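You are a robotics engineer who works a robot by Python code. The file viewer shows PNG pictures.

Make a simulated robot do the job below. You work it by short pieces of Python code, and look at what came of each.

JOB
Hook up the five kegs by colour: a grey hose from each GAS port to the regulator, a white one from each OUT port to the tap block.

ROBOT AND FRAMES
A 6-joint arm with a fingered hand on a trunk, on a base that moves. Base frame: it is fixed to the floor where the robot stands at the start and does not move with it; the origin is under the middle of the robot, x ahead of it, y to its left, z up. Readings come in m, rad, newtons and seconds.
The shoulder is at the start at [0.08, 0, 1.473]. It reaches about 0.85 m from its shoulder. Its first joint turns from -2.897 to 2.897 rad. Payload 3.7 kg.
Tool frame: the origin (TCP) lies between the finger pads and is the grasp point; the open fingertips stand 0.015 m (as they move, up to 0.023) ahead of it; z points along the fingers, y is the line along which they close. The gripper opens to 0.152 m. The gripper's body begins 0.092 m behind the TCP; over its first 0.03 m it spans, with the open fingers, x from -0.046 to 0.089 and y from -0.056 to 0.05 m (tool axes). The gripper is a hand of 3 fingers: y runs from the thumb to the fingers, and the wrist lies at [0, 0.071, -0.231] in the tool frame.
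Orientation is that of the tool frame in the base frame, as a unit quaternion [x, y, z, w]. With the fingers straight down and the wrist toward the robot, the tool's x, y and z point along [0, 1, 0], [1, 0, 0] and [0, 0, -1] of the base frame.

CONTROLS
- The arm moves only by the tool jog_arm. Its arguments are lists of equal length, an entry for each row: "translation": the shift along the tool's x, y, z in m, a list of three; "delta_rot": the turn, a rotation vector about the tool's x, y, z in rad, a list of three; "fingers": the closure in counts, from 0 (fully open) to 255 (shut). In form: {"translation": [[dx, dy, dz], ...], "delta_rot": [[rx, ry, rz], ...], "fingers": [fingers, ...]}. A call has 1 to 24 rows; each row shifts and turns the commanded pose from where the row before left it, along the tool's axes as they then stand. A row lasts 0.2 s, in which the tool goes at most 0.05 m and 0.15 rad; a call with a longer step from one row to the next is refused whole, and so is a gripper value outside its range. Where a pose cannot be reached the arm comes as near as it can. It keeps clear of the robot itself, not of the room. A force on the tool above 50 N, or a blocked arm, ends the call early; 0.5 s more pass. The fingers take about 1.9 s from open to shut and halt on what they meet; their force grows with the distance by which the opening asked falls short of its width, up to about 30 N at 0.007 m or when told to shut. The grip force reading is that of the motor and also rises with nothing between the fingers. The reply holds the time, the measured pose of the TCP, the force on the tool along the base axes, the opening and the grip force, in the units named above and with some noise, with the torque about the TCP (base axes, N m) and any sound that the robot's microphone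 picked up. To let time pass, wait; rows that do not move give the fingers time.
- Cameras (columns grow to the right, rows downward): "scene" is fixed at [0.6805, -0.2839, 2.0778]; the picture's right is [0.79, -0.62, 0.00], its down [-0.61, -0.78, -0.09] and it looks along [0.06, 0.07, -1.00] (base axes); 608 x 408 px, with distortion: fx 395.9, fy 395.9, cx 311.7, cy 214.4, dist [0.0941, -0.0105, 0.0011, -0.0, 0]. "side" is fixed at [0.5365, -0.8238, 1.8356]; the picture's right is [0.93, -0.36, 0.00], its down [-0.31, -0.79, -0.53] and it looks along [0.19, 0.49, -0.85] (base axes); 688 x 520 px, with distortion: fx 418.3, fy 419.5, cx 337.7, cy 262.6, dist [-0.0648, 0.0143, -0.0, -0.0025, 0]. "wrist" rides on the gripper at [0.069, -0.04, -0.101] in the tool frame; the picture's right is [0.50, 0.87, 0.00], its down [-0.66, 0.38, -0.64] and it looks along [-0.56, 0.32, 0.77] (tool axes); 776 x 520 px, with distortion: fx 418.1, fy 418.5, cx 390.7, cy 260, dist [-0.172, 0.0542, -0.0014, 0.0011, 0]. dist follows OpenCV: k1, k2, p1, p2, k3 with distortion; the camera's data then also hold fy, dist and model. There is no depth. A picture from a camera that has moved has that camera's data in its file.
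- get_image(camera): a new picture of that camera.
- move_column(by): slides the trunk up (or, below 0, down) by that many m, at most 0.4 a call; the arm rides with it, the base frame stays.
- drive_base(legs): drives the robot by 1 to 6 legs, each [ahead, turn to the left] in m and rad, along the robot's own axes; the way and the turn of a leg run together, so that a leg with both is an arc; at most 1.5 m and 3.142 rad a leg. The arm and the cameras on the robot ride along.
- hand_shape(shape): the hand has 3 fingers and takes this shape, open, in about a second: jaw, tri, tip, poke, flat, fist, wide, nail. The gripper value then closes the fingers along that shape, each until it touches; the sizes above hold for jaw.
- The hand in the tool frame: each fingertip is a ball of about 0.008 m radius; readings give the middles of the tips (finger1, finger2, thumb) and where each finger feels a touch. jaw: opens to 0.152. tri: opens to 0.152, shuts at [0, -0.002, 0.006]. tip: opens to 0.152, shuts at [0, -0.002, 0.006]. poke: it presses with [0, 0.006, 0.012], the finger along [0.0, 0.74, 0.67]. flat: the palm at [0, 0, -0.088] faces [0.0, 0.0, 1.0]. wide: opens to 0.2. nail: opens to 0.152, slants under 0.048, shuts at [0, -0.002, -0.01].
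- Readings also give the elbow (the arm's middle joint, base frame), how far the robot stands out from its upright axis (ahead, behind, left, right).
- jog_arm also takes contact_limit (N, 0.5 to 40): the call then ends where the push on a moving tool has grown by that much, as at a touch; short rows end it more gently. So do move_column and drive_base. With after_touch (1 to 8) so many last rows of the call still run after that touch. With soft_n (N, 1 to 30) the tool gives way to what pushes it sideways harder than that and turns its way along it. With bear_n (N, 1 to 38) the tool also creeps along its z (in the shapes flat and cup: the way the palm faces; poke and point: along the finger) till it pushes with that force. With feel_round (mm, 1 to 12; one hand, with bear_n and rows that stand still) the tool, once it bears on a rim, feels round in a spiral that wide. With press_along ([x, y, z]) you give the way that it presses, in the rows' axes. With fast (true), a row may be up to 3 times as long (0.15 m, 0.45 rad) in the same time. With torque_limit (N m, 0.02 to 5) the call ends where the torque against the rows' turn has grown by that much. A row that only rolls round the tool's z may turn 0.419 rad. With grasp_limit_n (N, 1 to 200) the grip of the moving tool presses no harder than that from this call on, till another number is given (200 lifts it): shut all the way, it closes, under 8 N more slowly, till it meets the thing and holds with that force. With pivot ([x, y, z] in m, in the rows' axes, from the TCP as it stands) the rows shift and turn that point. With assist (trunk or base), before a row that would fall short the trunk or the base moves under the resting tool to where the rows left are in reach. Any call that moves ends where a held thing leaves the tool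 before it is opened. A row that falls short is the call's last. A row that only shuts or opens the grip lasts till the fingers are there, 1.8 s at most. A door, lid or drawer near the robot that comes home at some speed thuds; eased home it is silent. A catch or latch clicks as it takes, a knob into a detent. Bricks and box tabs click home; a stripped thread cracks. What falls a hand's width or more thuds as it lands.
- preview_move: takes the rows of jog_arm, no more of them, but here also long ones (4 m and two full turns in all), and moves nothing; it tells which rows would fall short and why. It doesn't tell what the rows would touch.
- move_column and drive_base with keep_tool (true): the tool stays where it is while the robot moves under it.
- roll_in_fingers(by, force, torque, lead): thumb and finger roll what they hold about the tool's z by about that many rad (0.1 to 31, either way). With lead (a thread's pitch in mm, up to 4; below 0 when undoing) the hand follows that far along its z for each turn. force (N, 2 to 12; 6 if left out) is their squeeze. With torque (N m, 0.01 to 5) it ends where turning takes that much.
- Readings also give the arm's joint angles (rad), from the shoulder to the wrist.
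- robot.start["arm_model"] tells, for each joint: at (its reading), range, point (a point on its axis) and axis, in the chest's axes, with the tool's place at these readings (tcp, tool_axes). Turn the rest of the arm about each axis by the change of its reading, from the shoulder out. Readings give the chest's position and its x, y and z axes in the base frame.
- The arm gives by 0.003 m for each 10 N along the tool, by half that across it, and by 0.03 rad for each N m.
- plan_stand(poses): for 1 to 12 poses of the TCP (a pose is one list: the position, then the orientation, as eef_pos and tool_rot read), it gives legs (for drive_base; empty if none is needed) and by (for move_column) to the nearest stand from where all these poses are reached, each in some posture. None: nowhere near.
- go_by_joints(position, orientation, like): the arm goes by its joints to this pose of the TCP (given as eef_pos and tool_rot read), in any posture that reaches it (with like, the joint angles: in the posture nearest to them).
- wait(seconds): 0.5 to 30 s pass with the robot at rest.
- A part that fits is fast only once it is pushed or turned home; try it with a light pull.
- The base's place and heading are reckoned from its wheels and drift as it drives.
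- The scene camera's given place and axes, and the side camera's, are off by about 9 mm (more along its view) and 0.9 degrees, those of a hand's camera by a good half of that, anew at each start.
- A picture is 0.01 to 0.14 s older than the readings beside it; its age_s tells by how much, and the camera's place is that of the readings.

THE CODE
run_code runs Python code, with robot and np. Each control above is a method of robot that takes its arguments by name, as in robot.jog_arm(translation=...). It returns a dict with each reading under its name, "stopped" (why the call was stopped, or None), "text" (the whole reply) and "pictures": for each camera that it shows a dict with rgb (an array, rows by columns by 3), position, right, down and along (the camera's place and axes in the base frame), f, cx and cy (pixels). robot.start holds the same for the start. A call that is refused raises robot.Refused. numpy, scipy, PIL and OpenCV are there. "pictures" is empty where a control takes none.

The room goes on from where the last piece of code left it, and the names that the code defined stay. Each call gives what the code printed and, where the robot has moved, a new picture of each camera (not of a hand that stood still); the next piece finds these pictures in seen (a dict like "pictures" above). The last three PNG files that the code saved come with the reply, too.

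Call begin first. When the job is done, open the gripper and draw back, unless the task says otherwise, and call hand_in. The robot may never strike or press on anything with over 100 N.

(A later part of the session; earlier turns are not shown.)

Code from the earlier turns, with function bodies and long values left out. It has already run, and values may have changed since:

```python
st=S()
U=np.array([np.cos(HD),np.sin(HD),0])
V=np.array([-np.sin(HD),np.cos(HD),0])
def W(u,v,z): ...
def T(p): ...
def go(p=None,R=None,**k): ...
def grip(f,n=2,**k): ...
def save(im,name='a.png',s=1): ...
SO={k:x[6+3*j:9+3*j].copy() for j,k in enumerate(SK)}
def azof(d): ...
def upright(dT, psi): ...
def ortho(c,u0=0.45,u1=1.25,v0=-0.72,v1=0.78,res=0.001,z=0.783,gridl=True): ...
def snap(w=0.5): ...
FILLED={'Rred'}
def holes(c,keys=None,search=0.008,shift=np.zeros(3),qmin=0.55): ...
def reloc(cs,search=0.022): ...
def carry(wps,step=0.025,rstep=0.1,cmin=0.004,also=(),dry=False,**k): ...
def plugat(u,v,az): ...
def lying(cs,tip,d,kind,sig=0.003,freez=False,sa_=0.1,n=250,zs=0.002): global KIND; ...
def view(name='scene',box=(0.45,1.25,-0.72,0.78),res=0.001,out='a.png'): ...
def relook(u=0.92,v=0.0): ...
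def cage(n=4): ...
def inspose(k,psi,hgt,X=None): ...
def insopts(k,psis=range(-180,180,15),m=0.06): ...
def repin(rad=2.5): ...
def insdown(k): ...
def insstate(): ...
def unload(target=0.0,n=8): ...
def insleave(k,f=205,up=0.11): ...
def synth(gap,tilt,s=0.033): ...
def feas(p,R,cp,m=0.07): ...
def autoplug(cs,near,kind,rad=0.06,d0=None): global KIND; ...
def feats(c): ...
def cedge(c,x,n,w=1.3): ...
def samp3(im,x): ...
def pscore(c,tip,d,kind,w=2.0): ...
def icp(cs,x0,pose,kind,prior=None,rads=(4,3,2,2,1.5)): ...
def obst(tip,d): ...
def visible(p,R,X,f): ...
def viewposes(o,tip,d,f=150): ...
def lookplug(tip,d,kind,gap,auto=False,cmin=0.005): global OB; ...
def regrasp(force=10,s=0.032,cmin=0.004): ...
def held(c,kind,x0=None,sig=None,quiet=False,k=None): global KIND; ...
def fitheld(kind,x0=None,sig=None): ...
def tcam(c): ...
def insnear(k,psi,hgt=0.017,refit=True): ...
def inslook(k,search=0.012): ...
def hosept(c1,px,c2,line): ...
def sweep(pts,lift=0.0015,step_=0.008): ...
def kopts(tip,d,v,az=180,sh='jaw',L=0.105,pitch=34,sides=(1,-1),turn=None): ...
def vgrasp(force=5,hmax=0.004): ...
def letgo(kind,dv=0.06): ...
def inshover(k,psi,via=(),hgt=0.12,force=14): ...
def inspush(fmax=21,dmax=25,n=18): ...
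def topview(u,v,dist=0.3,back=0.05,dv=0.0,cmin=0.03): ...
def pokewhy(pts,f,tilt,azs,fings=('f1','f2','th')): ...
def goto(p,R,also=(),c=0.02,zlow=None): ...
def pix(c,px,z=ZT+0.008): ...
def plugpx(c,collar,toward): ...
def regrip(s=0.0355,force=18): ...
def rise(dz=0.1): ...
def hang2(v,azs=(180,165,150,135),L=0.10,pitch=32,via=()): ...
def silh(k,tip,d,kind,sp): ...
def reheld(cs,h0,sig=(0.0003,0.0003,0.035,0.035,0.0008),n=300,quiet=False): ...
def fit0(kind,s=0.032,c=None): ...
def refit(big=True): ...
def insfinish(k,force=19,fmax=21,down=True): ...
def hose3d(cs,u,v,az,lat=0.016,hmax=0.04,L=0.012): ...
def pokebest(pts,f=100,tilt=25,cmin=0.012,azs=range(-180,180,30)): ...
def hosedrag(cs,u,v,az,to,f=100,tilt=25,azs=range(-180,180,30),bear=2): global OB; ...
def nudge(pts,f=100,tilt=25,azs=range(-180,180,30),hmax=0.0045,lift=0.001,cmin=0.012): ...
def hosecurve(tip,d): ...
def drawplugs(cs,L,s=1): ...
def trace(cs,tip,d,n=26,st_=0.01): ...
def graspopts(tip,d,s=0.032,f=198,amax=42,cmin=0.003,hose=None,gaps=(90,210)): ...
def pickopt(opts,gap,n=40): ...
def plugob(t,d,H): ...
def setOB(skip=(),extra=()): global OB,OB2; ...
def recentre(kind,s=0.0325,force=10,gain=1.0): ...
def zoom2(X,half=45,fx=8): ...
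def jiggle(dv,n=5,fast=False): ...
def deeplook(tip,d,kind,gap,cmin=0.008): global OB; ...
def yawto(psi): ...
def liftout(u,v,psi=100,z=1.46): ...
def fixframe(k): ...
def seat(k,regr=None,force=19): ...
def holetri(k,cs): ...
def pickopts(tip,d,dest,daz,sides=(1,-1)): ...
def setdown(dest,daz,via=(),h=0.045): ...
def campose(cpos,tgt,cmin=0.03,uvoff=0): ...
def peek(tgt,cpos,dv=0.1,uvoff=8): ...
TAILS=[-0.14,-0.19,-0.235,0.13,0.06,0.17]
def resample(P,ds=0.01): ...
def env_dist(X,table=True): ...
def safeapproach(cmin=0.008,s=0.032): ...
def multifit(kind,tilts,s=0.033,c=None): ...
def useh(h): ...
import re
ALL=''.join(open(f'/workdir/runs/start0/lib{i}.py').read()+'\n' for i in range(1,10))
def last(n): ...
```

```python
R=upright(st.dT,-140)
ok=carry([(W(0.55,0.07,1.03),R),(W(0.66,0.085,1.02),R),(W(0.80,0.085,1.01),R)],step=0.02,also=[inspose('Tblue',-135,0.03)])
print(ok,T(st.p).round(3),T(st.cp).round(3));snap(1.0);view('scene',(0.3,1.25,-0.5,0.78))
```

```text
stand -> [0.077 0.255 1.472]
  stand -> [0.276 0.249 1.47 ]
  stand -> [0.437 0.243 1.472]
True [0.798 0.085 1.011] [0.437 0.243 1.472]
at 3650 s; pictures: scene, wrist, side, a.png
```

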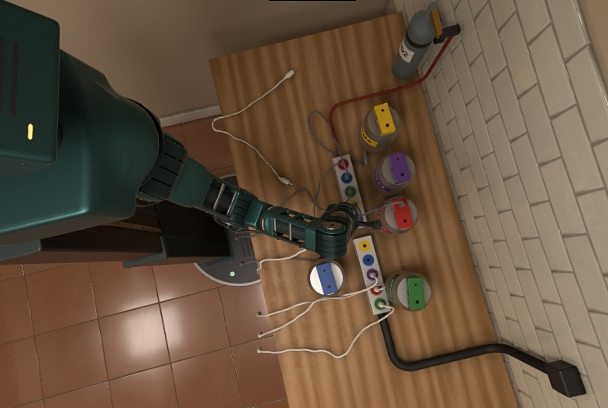

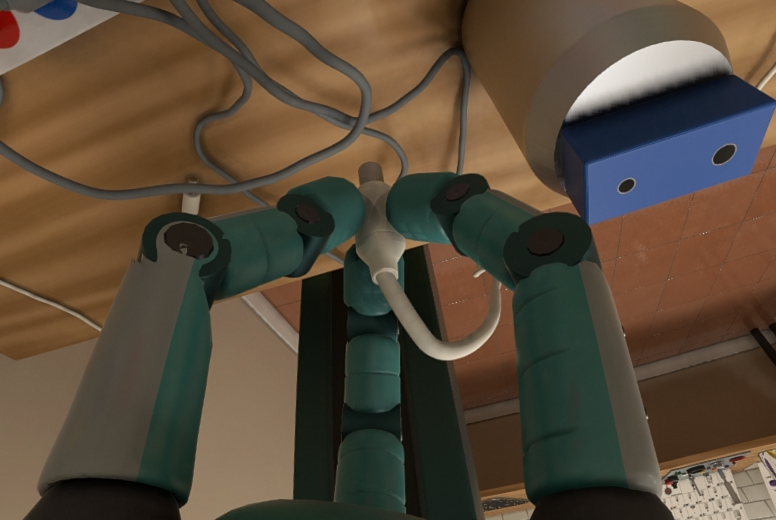

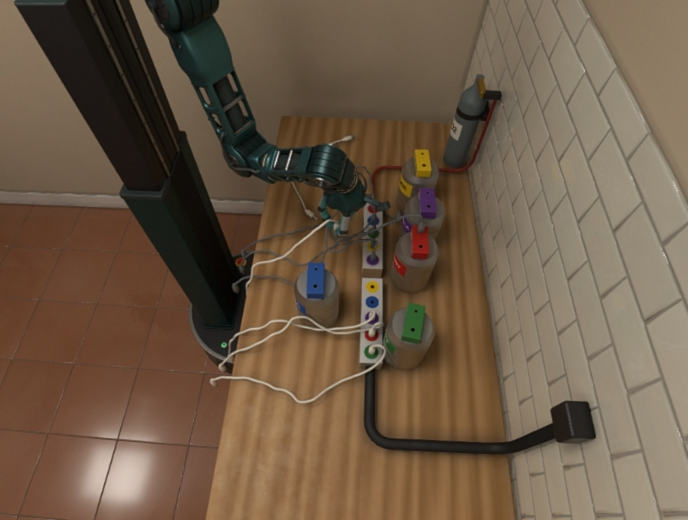

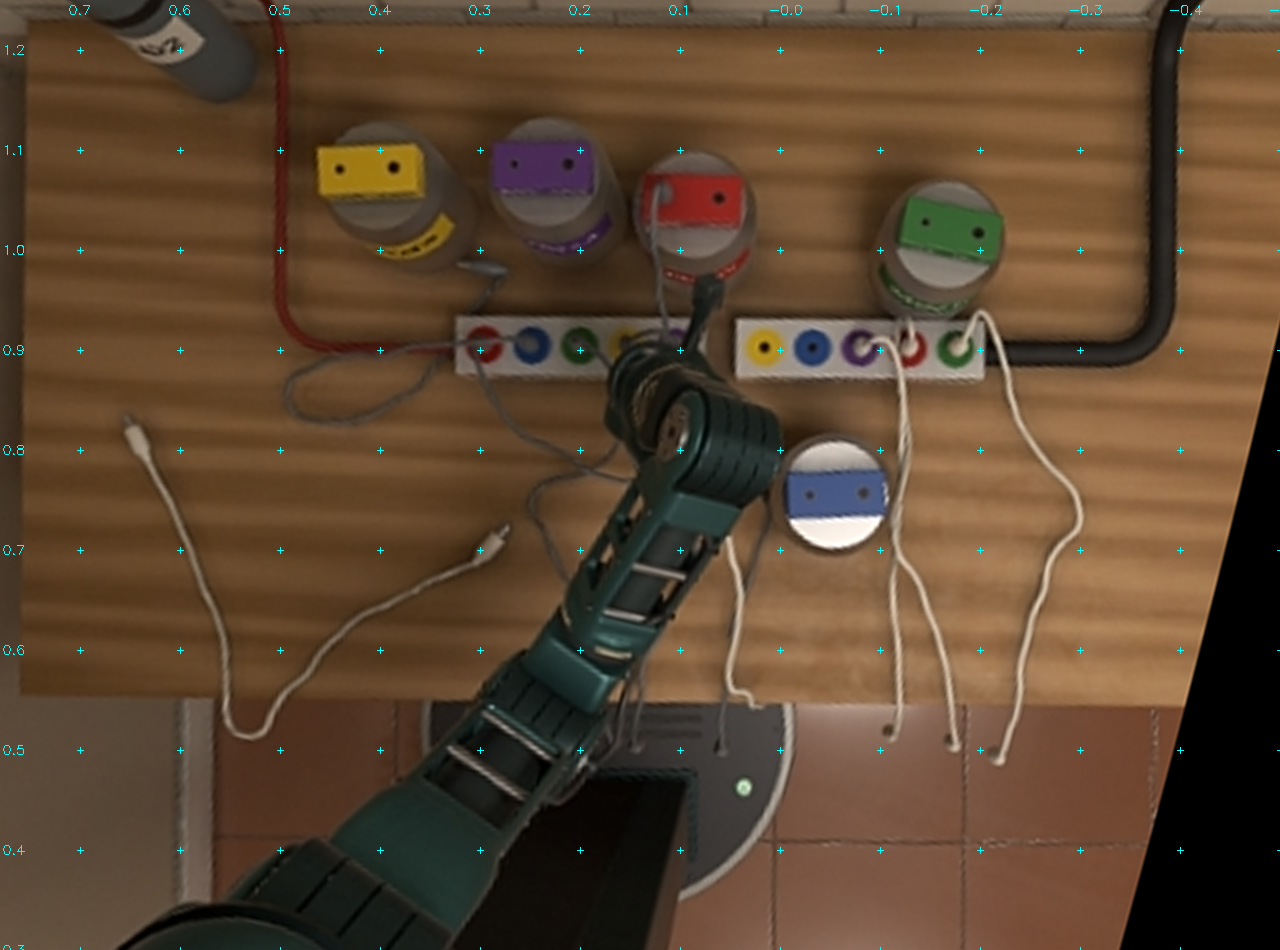

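```python
refit();st.cA=st.c
R=upright(st.dT,-135)
im=inshover('Tblue',-135,via=[(W(0.83,0.065,0.975),R),(W(0.87,0.025,0.945),R)],hgt=0.06)
save(im,'b.png');view('scene',(0.3,1.25,-0.5,0.78));print(T(st.cp))
```

```text
reheld: sc 69.5 rms 0.52 n 130 pin 40 centre 1.1 1.7 tilt 5.7 -12.0 s 33.1 moved [-0.   0.   0.1]
  stand -> [0.399 0.244 1.472]
  stand -> [0.498 0.241 1.472]
reheld: sc 65.5 rms 0.53 n 126 pin 39 centre 1.4 1.8 tilt 5.5 -11.5 s 33.3 moved [0.2 0.3 0.2]
hole q 0.72 off nominal [-4.  -1.1  0. ] tip-hole [ 5.2 -0.7 28.2]
reheld: sc 64.5 rms 0.47 n 124 pin 39 centre 1.5 2.0 tilt 5.5 -11.3 s 33.5 moved [0.1 0.2 0.2]
hole q 0.67 off nominal [-4.3 -0.5  0. ] tip-hole [ 0.1  0.2 17.7]
[0.4973 0.2407 1.4719]
at 3672 s; pictures: scene, wrist, side, b.png, a.png
```

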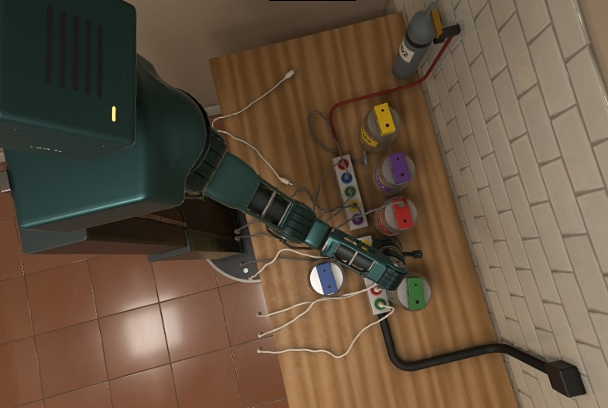

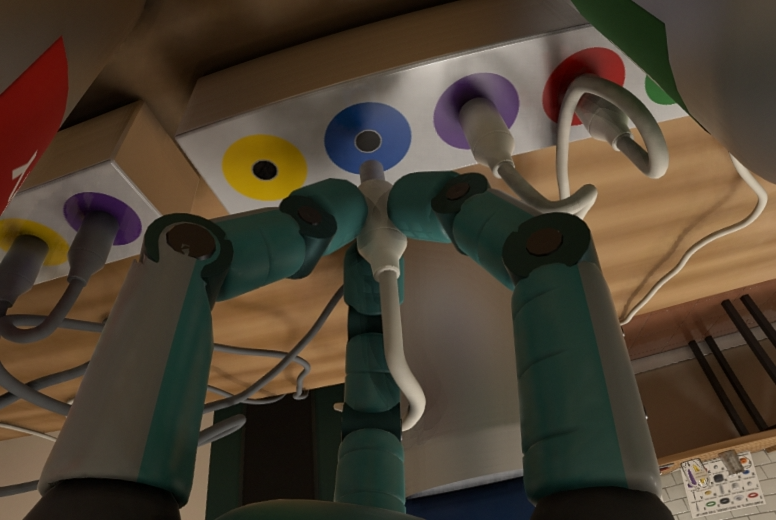

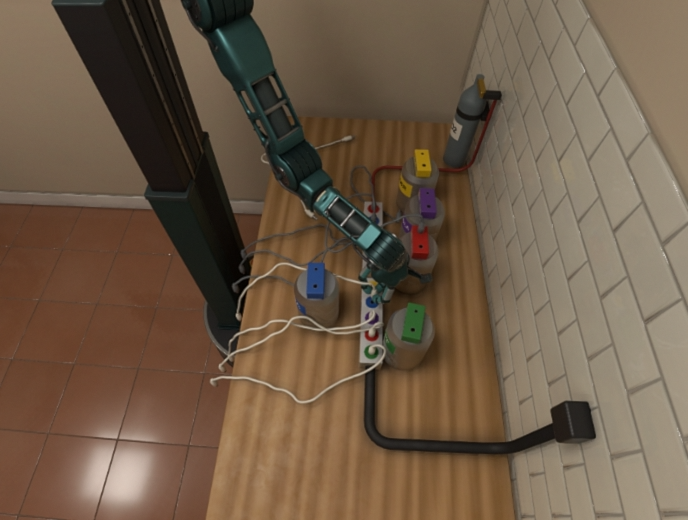

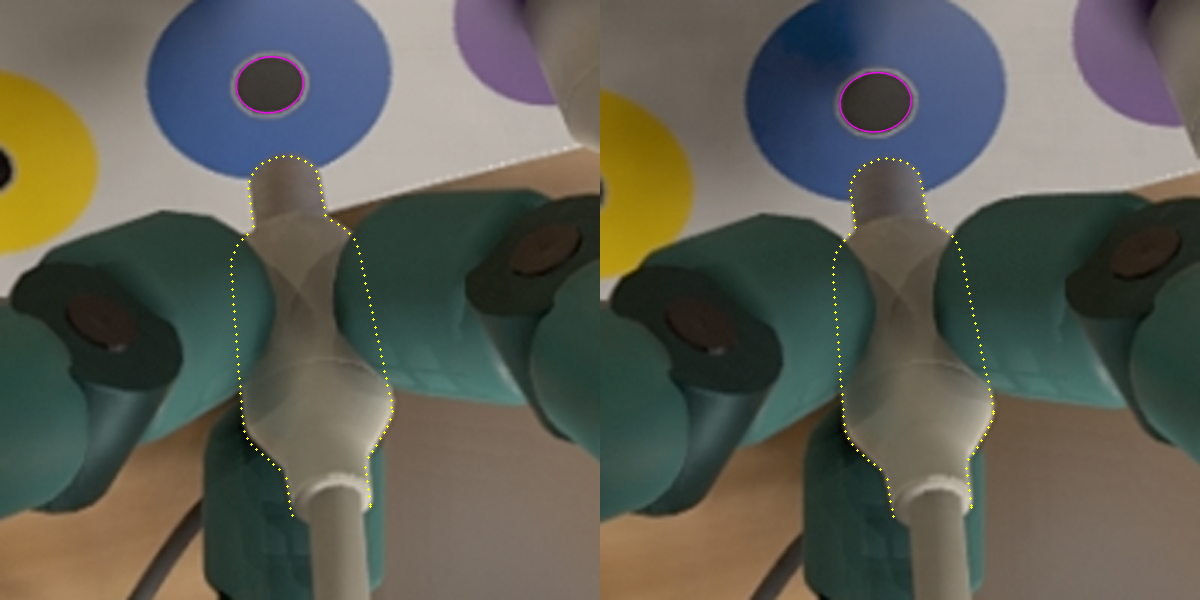

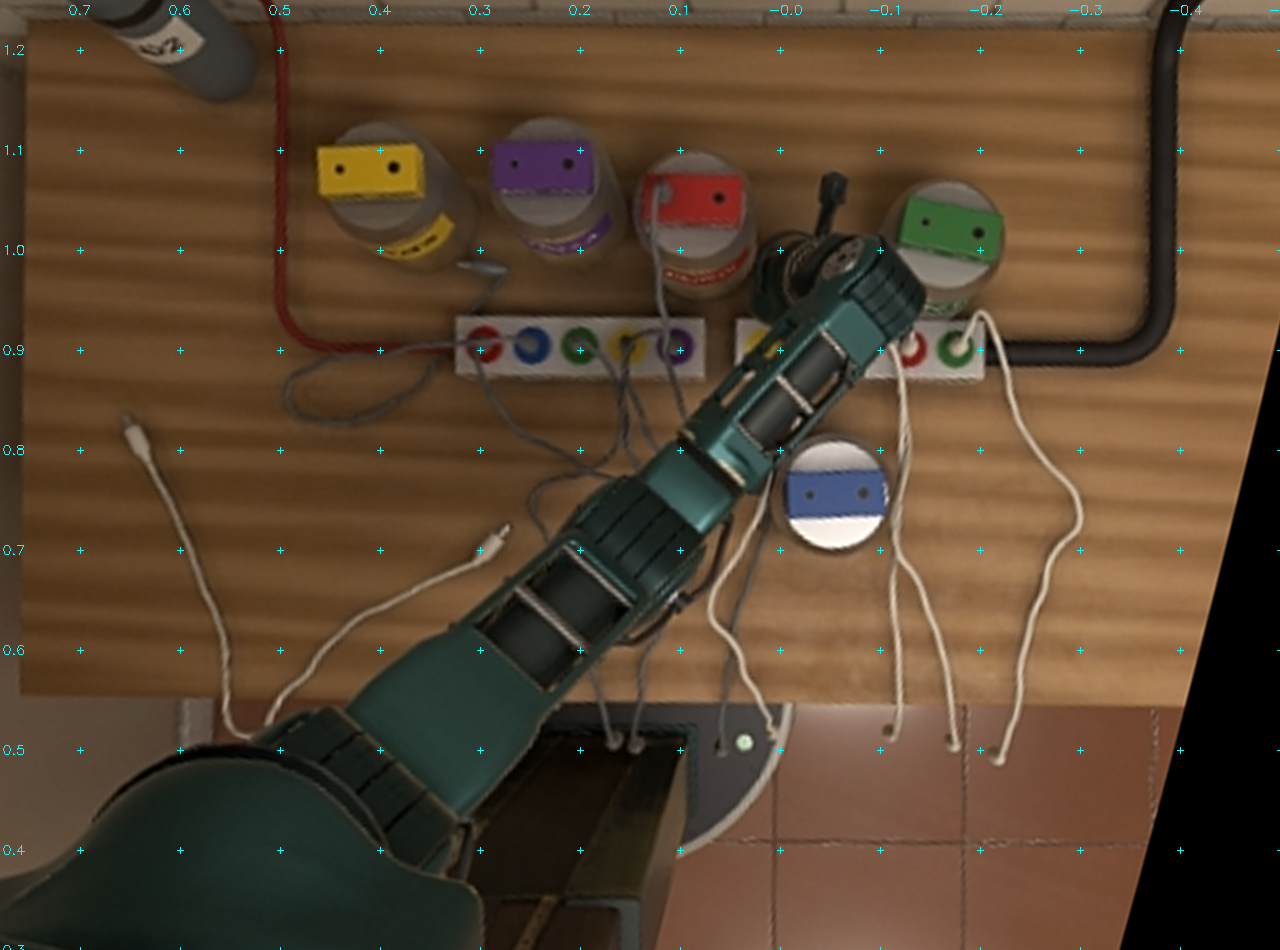

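```python
ok=seat('Tblue');print(ok)
if ok:
    fixframe('Tblue');insleave('Tblue',f=212,up=0.13);TAILS.append(0.005);setOB()
view('scene',(0.3,1.25,-0.5,0.78))
```

```text
left [-0.5  0.2  0.6]
STOPPED: stopped in row 8: the force on the tool changed by as much as was asked; th
tip-hole [-0.3  0.5 -5.7] F [-0.5 -0.4  1. ] touch [[8.4, 4.6, 6.0], [-6.0, 5.1, 4.8], [1.2, -5.5, 6.7]]
5.9:3(0) 6.4:5(0) 9.2:4(0) 10.0:4(0) 10.2:4(1)
tip-hole [  0.6  -0.4 -10.7] F [-0.4  0.7  4.9] touch [[8.7, 3.9, 6.0], [-5.6, 4.5, 4.9], [1.8, -6.3, 7.5]]
  >> heard: snap
12.4:6(1) 12.6:9(2) 12.9:10(1) 14.2:13(1) 17.0:12(1) 18.0:11(1) 18.1:12(1) 18.4:16(2)
tip-hole [ -0.3  -0.1 -18.3] F [-1.5  1.4 16.4] touch [[7.6, 4.7, 5.1], [-5.9, 5.6, 4.6], [1.3, -5.3, 6.8]]
True
  unload depth 16.0 F [ 0.9 -0.4  0.8]
  unload depth 15.7 F [ 0.3  0.2 -2.8]
  unload depth 16.0 F [-0.  -0.  -0.1]
pull test ok ['R1', 'Rblue', 'Rgreen', 'Rpurple', 'Rred', 'Ryellow', 'Tblue', 'Tgreen', 'Tpurple', 'Tred']
at 3716 s; pictures: scene, wrist, side, a.png
```

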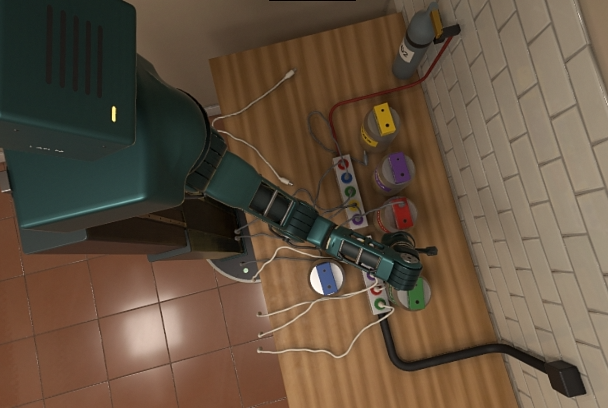

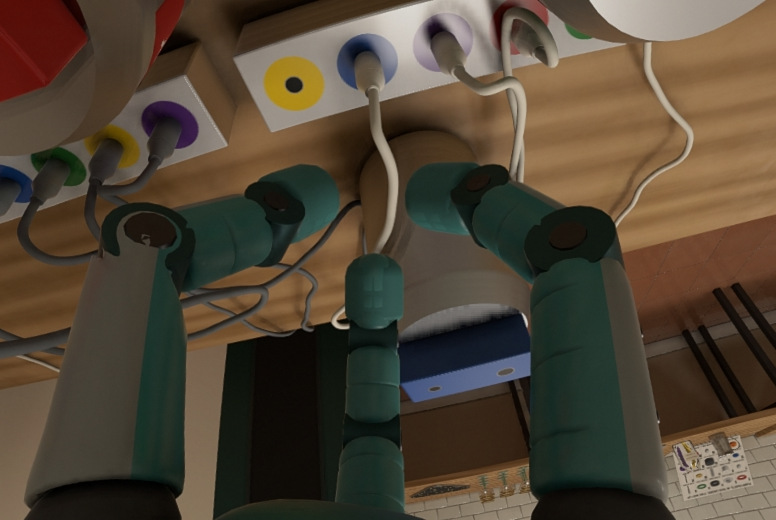

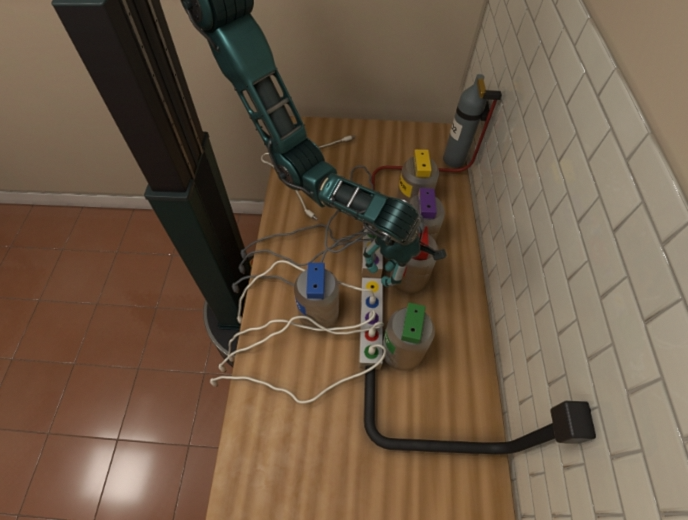

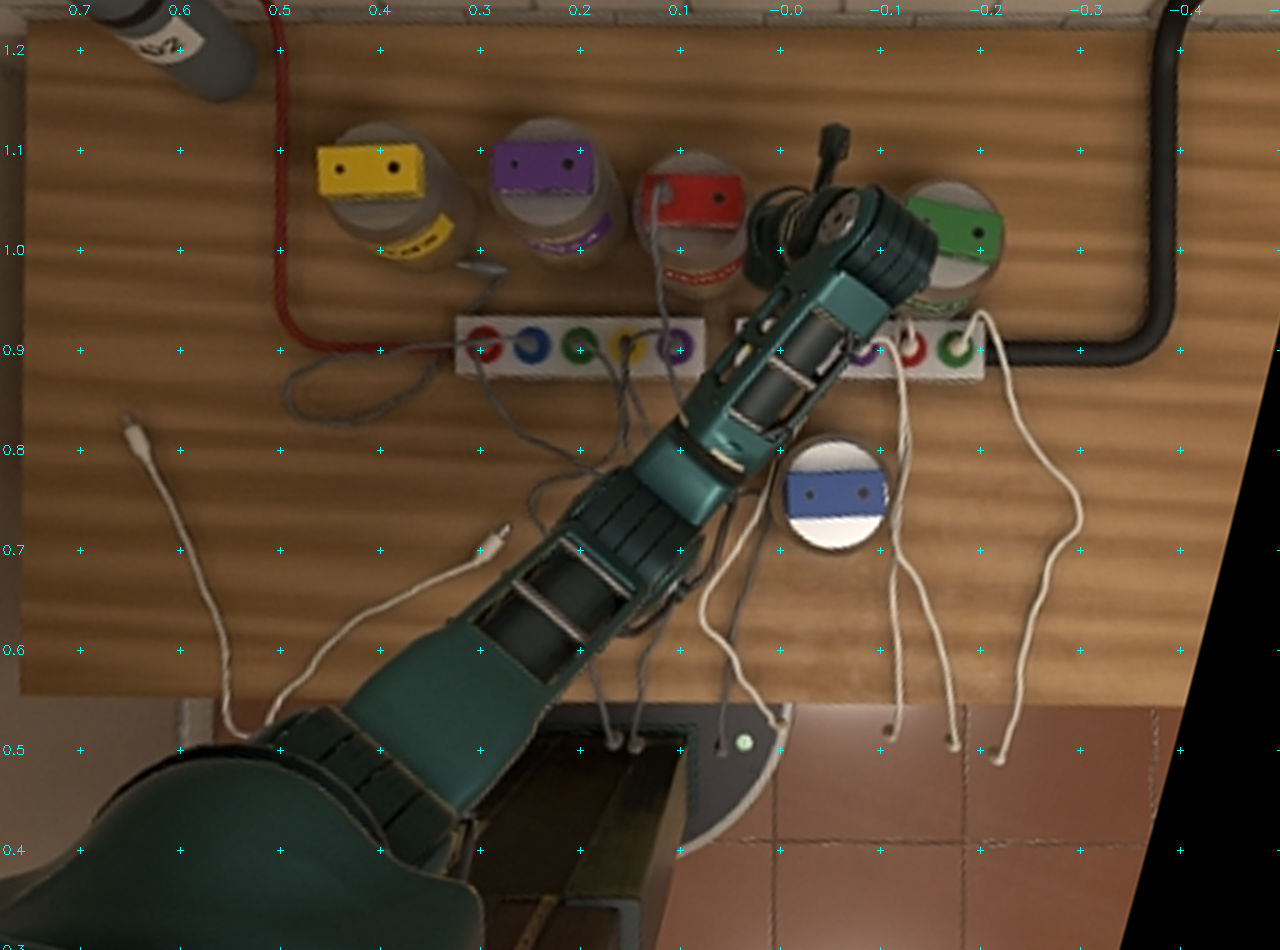

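```python
rise(0.1);grip(0,3)
cT=topview(0.72,0.50,0.40,back=0.05)
print(T(st.cp));save(ortho(cT,0.42,1.1,0.15,0.8,0.0007),'a.png')
```

```text
stand -> [0.325 0.247 1.471]
[0.3218 0.2465 1.4717]
at 3727 s; pictures: scene, wrist, side, a.png
```

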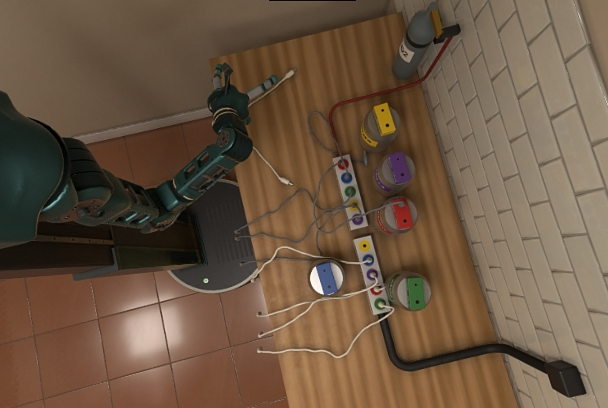

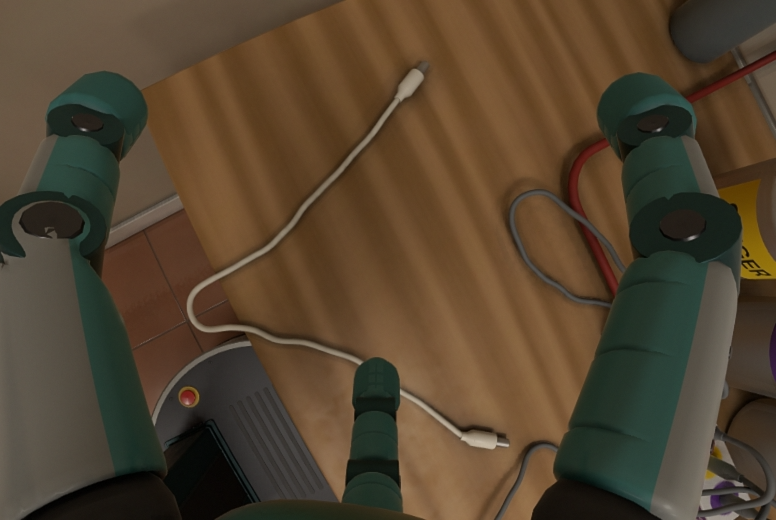

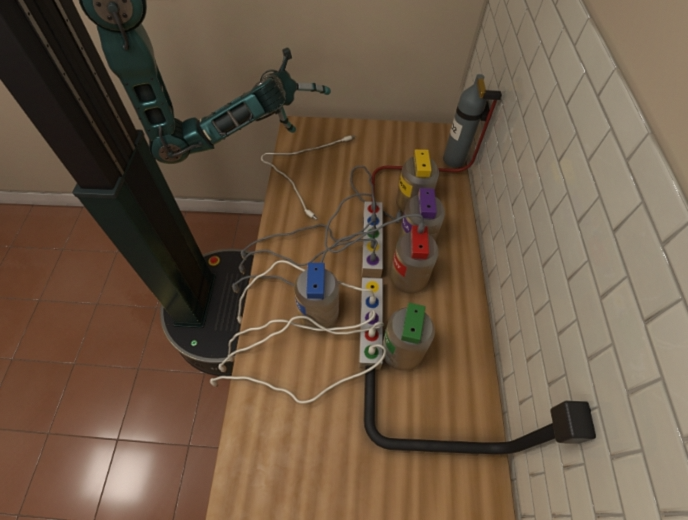

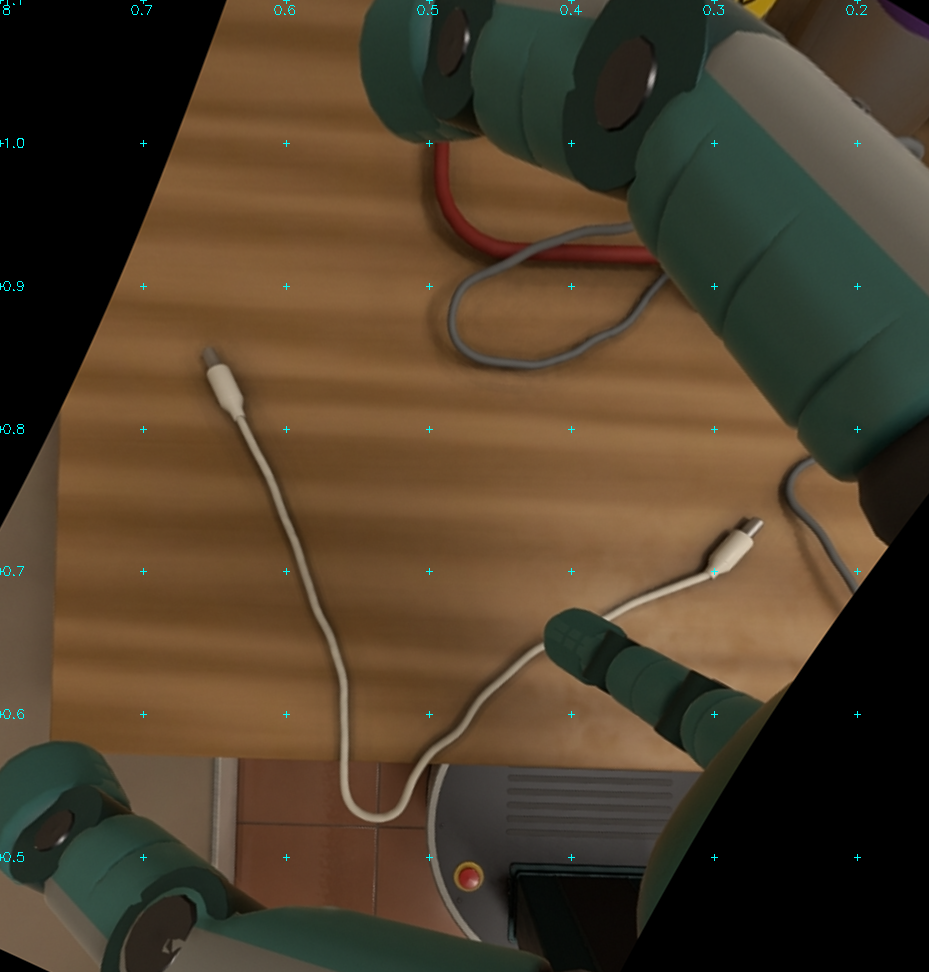

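```python
print(last('reloc'),last('holes'))
c=relook(0.95,0.18)
```

```text
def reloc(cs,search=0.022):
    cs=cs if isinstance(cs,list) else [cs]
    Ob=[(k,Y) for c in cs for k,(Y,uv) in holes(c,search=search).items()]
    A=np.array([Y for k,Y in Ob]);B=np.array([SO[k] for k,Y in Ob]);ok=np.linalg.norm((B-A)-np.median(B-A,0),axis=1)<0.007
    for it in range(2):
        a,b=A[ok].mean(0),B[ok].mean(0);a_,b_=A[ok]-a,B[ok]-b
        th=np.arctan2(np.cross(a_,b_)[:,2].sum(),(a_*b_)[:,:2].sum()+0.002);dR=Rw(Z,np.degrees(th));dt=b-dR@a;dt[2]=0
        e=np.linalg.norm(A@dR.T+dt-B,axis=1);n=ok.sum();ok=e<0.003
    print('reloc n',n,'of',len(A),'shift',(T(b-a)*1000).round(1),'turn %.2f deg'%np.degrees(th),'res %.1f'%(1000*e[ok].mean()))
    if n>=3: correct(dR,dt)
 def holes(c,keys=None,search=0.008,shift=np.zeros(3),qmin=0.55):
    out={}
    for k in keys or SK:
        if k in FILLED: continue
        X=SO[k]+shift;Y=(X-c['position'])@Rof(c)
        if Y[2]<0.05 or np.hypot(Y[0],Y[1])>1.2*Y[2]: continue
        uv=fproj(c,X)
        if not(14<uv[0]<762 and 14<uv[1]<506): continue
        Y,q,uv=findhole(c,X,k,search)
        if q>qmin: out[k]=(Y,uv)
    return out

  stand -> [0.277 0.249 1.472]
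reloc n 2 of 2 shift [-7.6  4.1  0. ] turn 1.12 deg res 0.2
at 3739 s; pictures: scene, wrist, side
```

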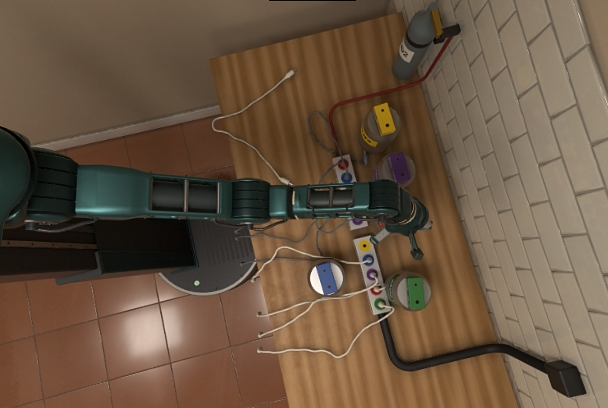

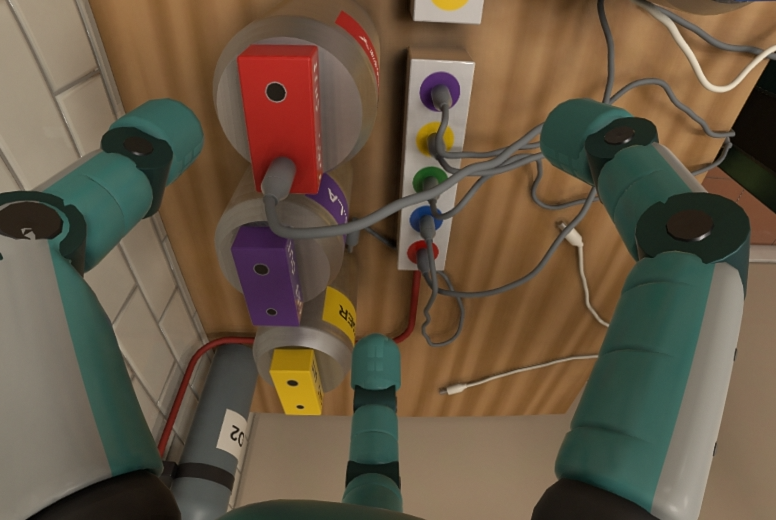

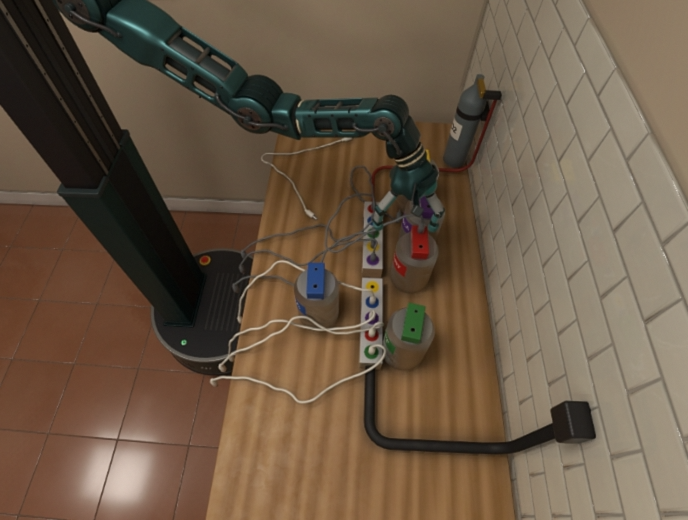

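```python
cs=[c];p0=st.p.copy()
for dv,du in ((0.16,0.0),(-0.2,-0.08)):
    p=p0+dv*V+du*U
    if feas(p,st.R,st.cp,0.03) is not None: go(p,step=0.03);cs.append(snap(0.7))
    else: print('infeas',dv)
for cc in cs: print({k:(T(Y-SO[k])*1000).round(1)[:2].tolist() for k,(Y,uv) in holes(cc,search=0.022).items()})
reloc(cs)
```

```text
infeas -0.2
{'Y2': [10.5, -4.3], 'R2': [4.7, -4.0]}
{'Y1': [11.4, -5.2], 'Y2': [10.4, -5.2], 'P1': [8.3, -5.5], 'P2': [7.2, -5.2]}
reloc n 6 of 6 shift [-8.8  4.9  0. ] turn 1.18 deg res 0.4
at 3742 s; pictures: scene, wrist, side
```

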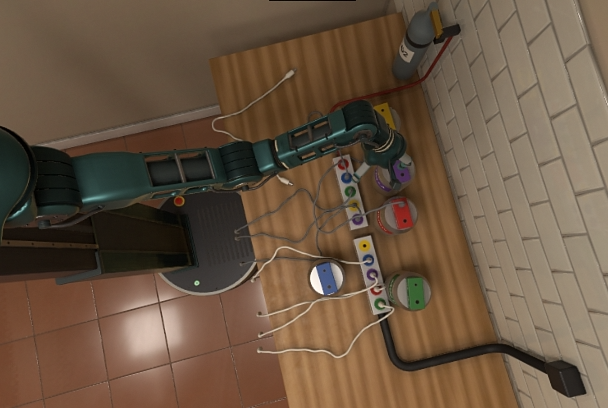

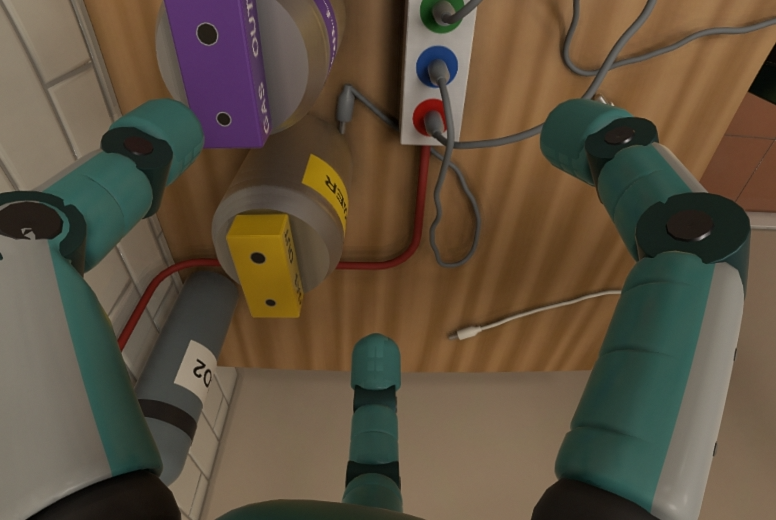

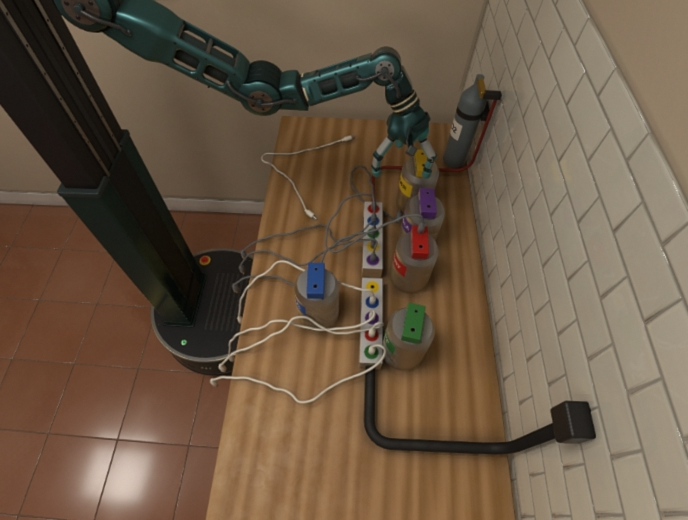

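```python
grip(0,3)
cT=topview(0.78,0.58,0.33,back=0.05)
print(T(st.cp));save(ortho(cT,0.42,1.2,0.15,0.8,0.0007),'a.png')
```

```text
[0.2719 0.2373 1.4718]
at 3746 s; pictures: scene, wrist, side, a.png
```

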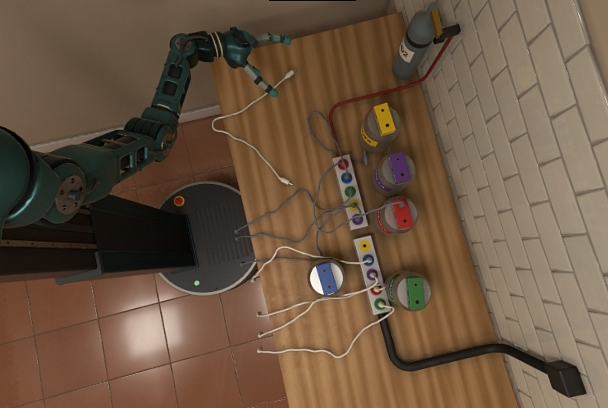

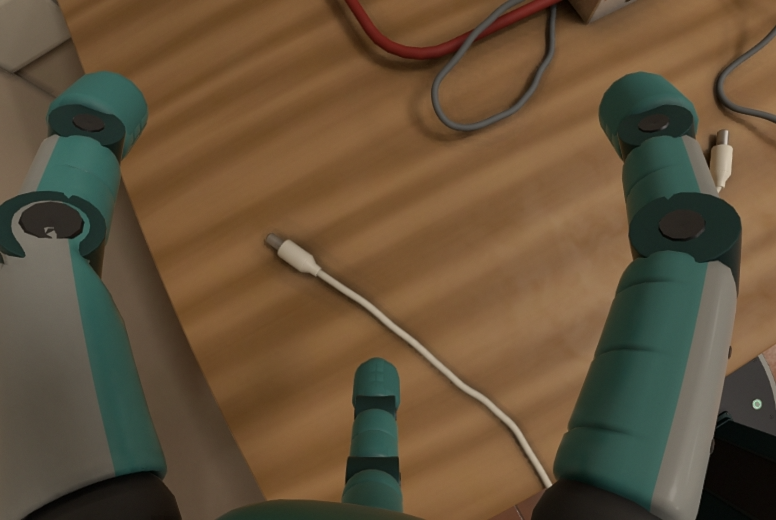

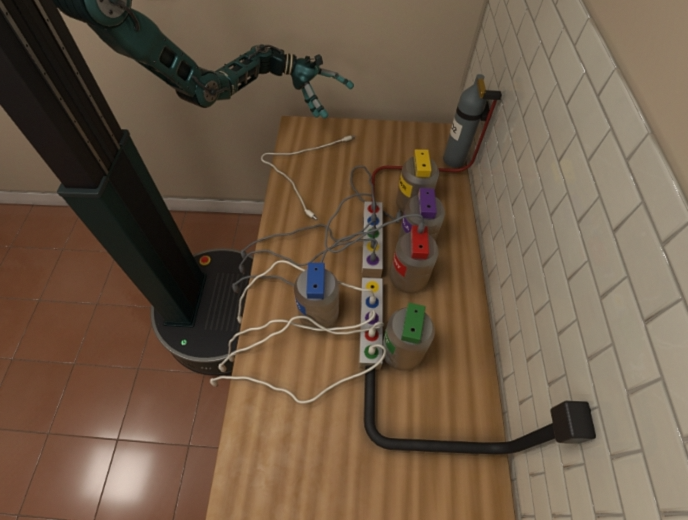

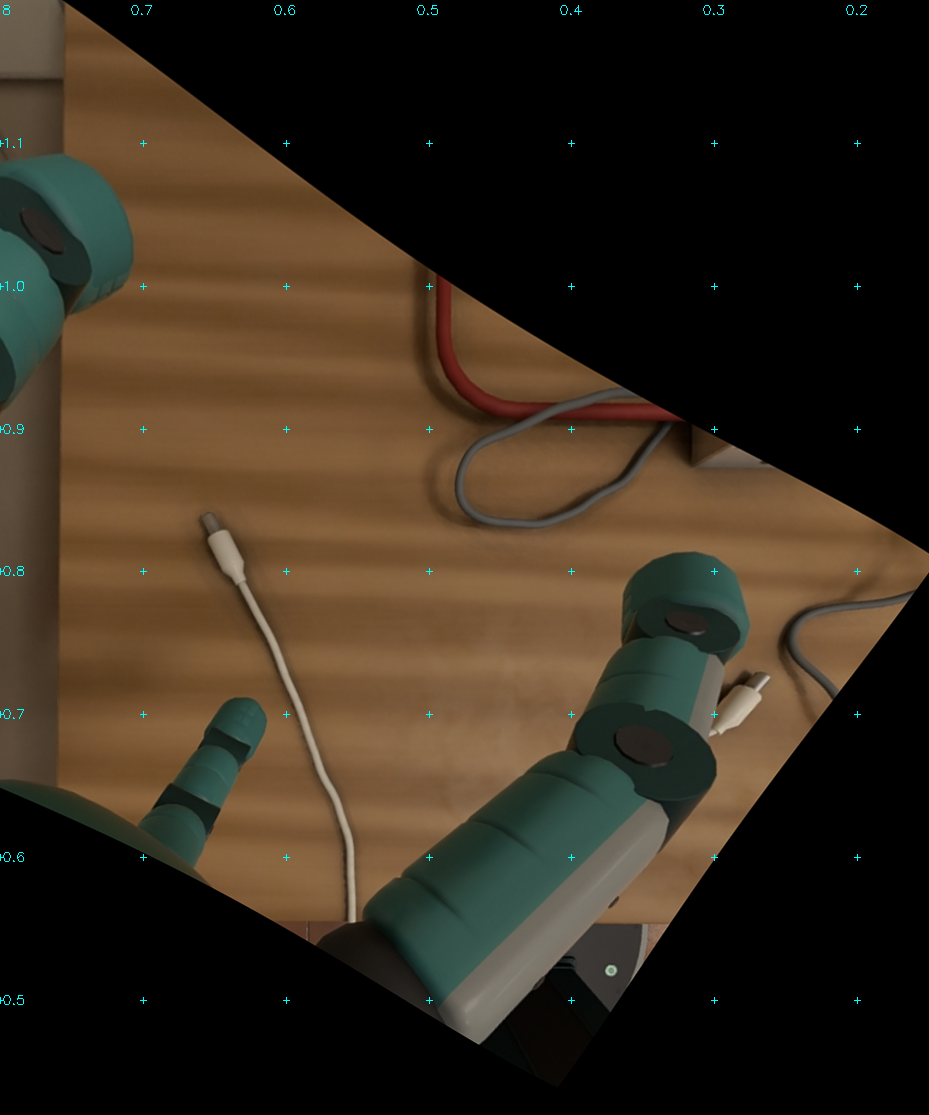

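```python
ok=hosedrag([cT],0.76,0.614,25,[(0.85,0.612),(0.945,0.605)]);print(ok)
rise(0.12);snap(1.0);view('scene',(0.3,1.25,-0.5,0.78))
```

```text
poke (np.float64(0.17199377083956727), 'f1', -120)
  stand -> [0.5   0.235 1.421]
hose3d score 0.94 [0.76   0.6141 0.784 ] az 25
STOPPED: stopped in row 13: the force on the tool changed by as much as was asked; t
touch height 5.0 None
 at [0.874 0.653 0.822] F [-1.5 -0.5  3. ]
 at [0.969 0.647 0.821] F [-0.8 -1.8  2. ]
True
at 3774 s; pictures: scene, wrist, side, a.png
```

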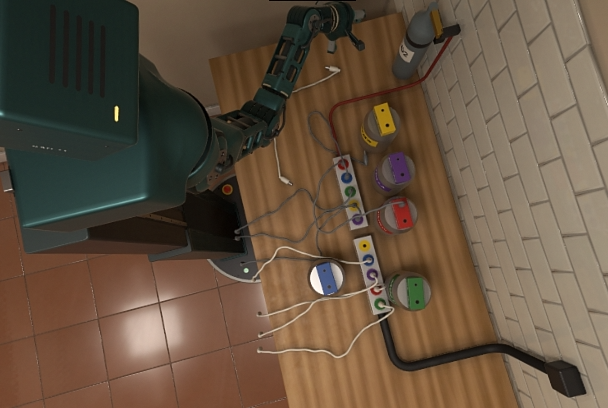

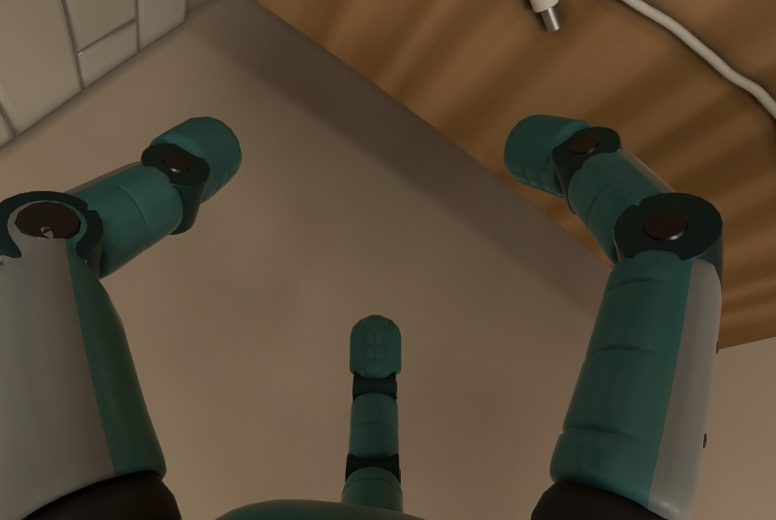

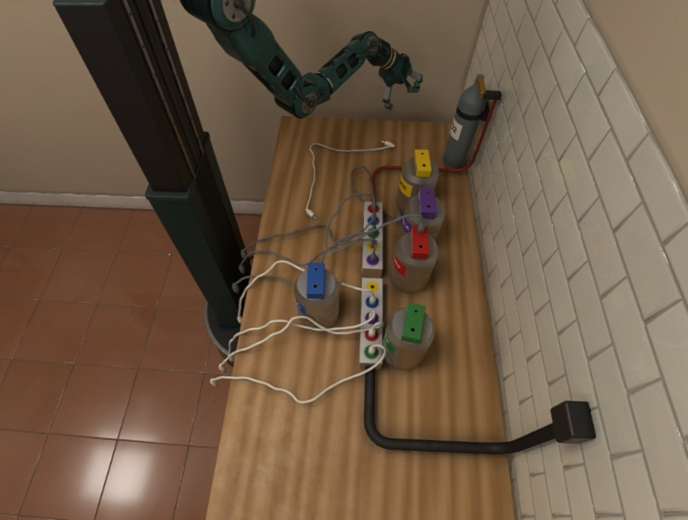

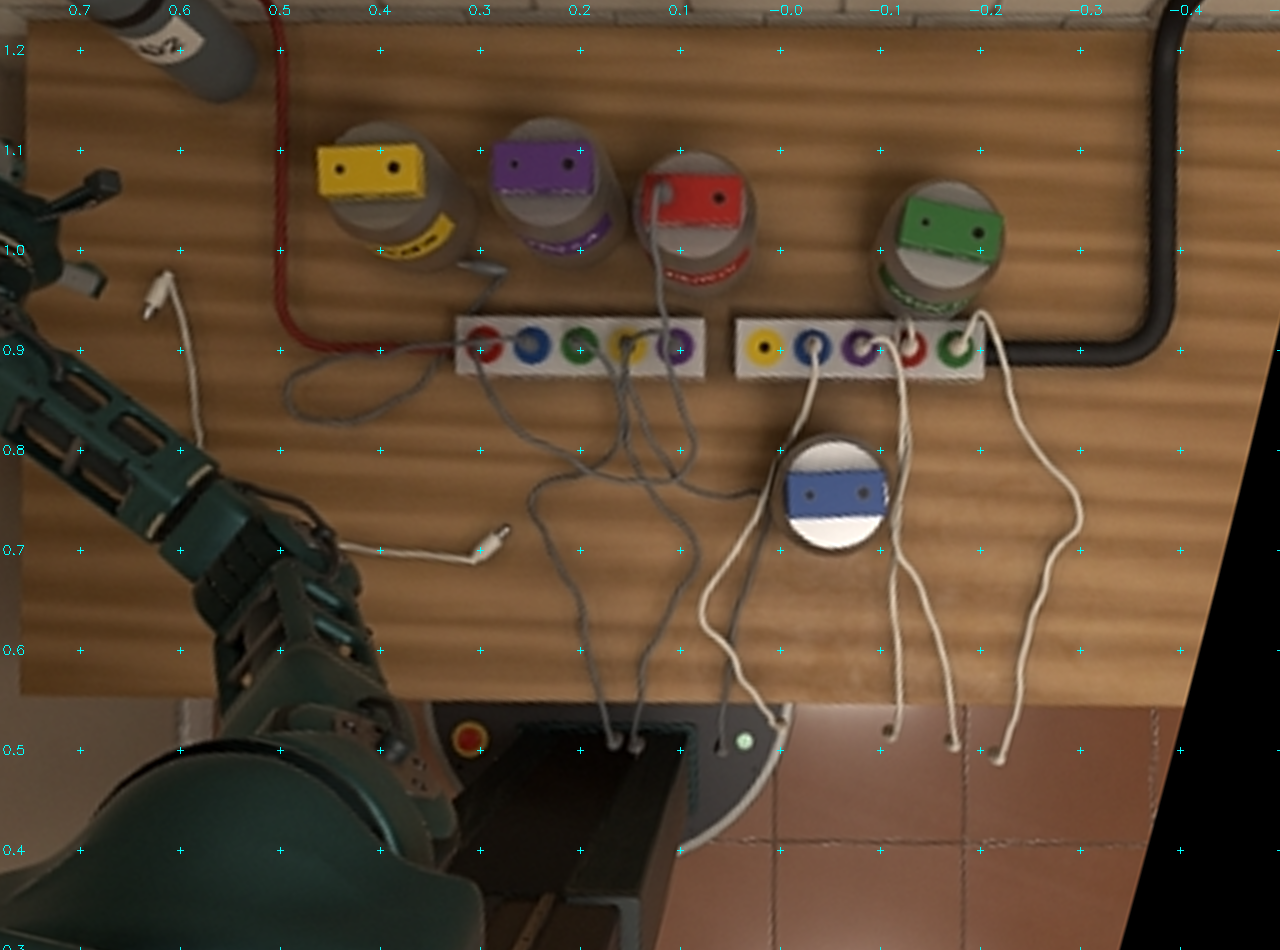

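```python
grip(0,3)
cT=topview(0.70,0.32,0.28,back=0.04)
tip,d=lying(cT,*plugat(0.727,0.267,-48),'w',.003) if False else (None,None)
print(st.h['kind'],T(st.cp));save(ortho(cT,0.5,0.95,0.1,0.7,0.0005),'a.png')
```

```text
stand -> [0.36  0.235 1.471]
w [0.3594 0.2349 1.4713]
at 3783 s; pictures: scene, wrist, side, a.png
```

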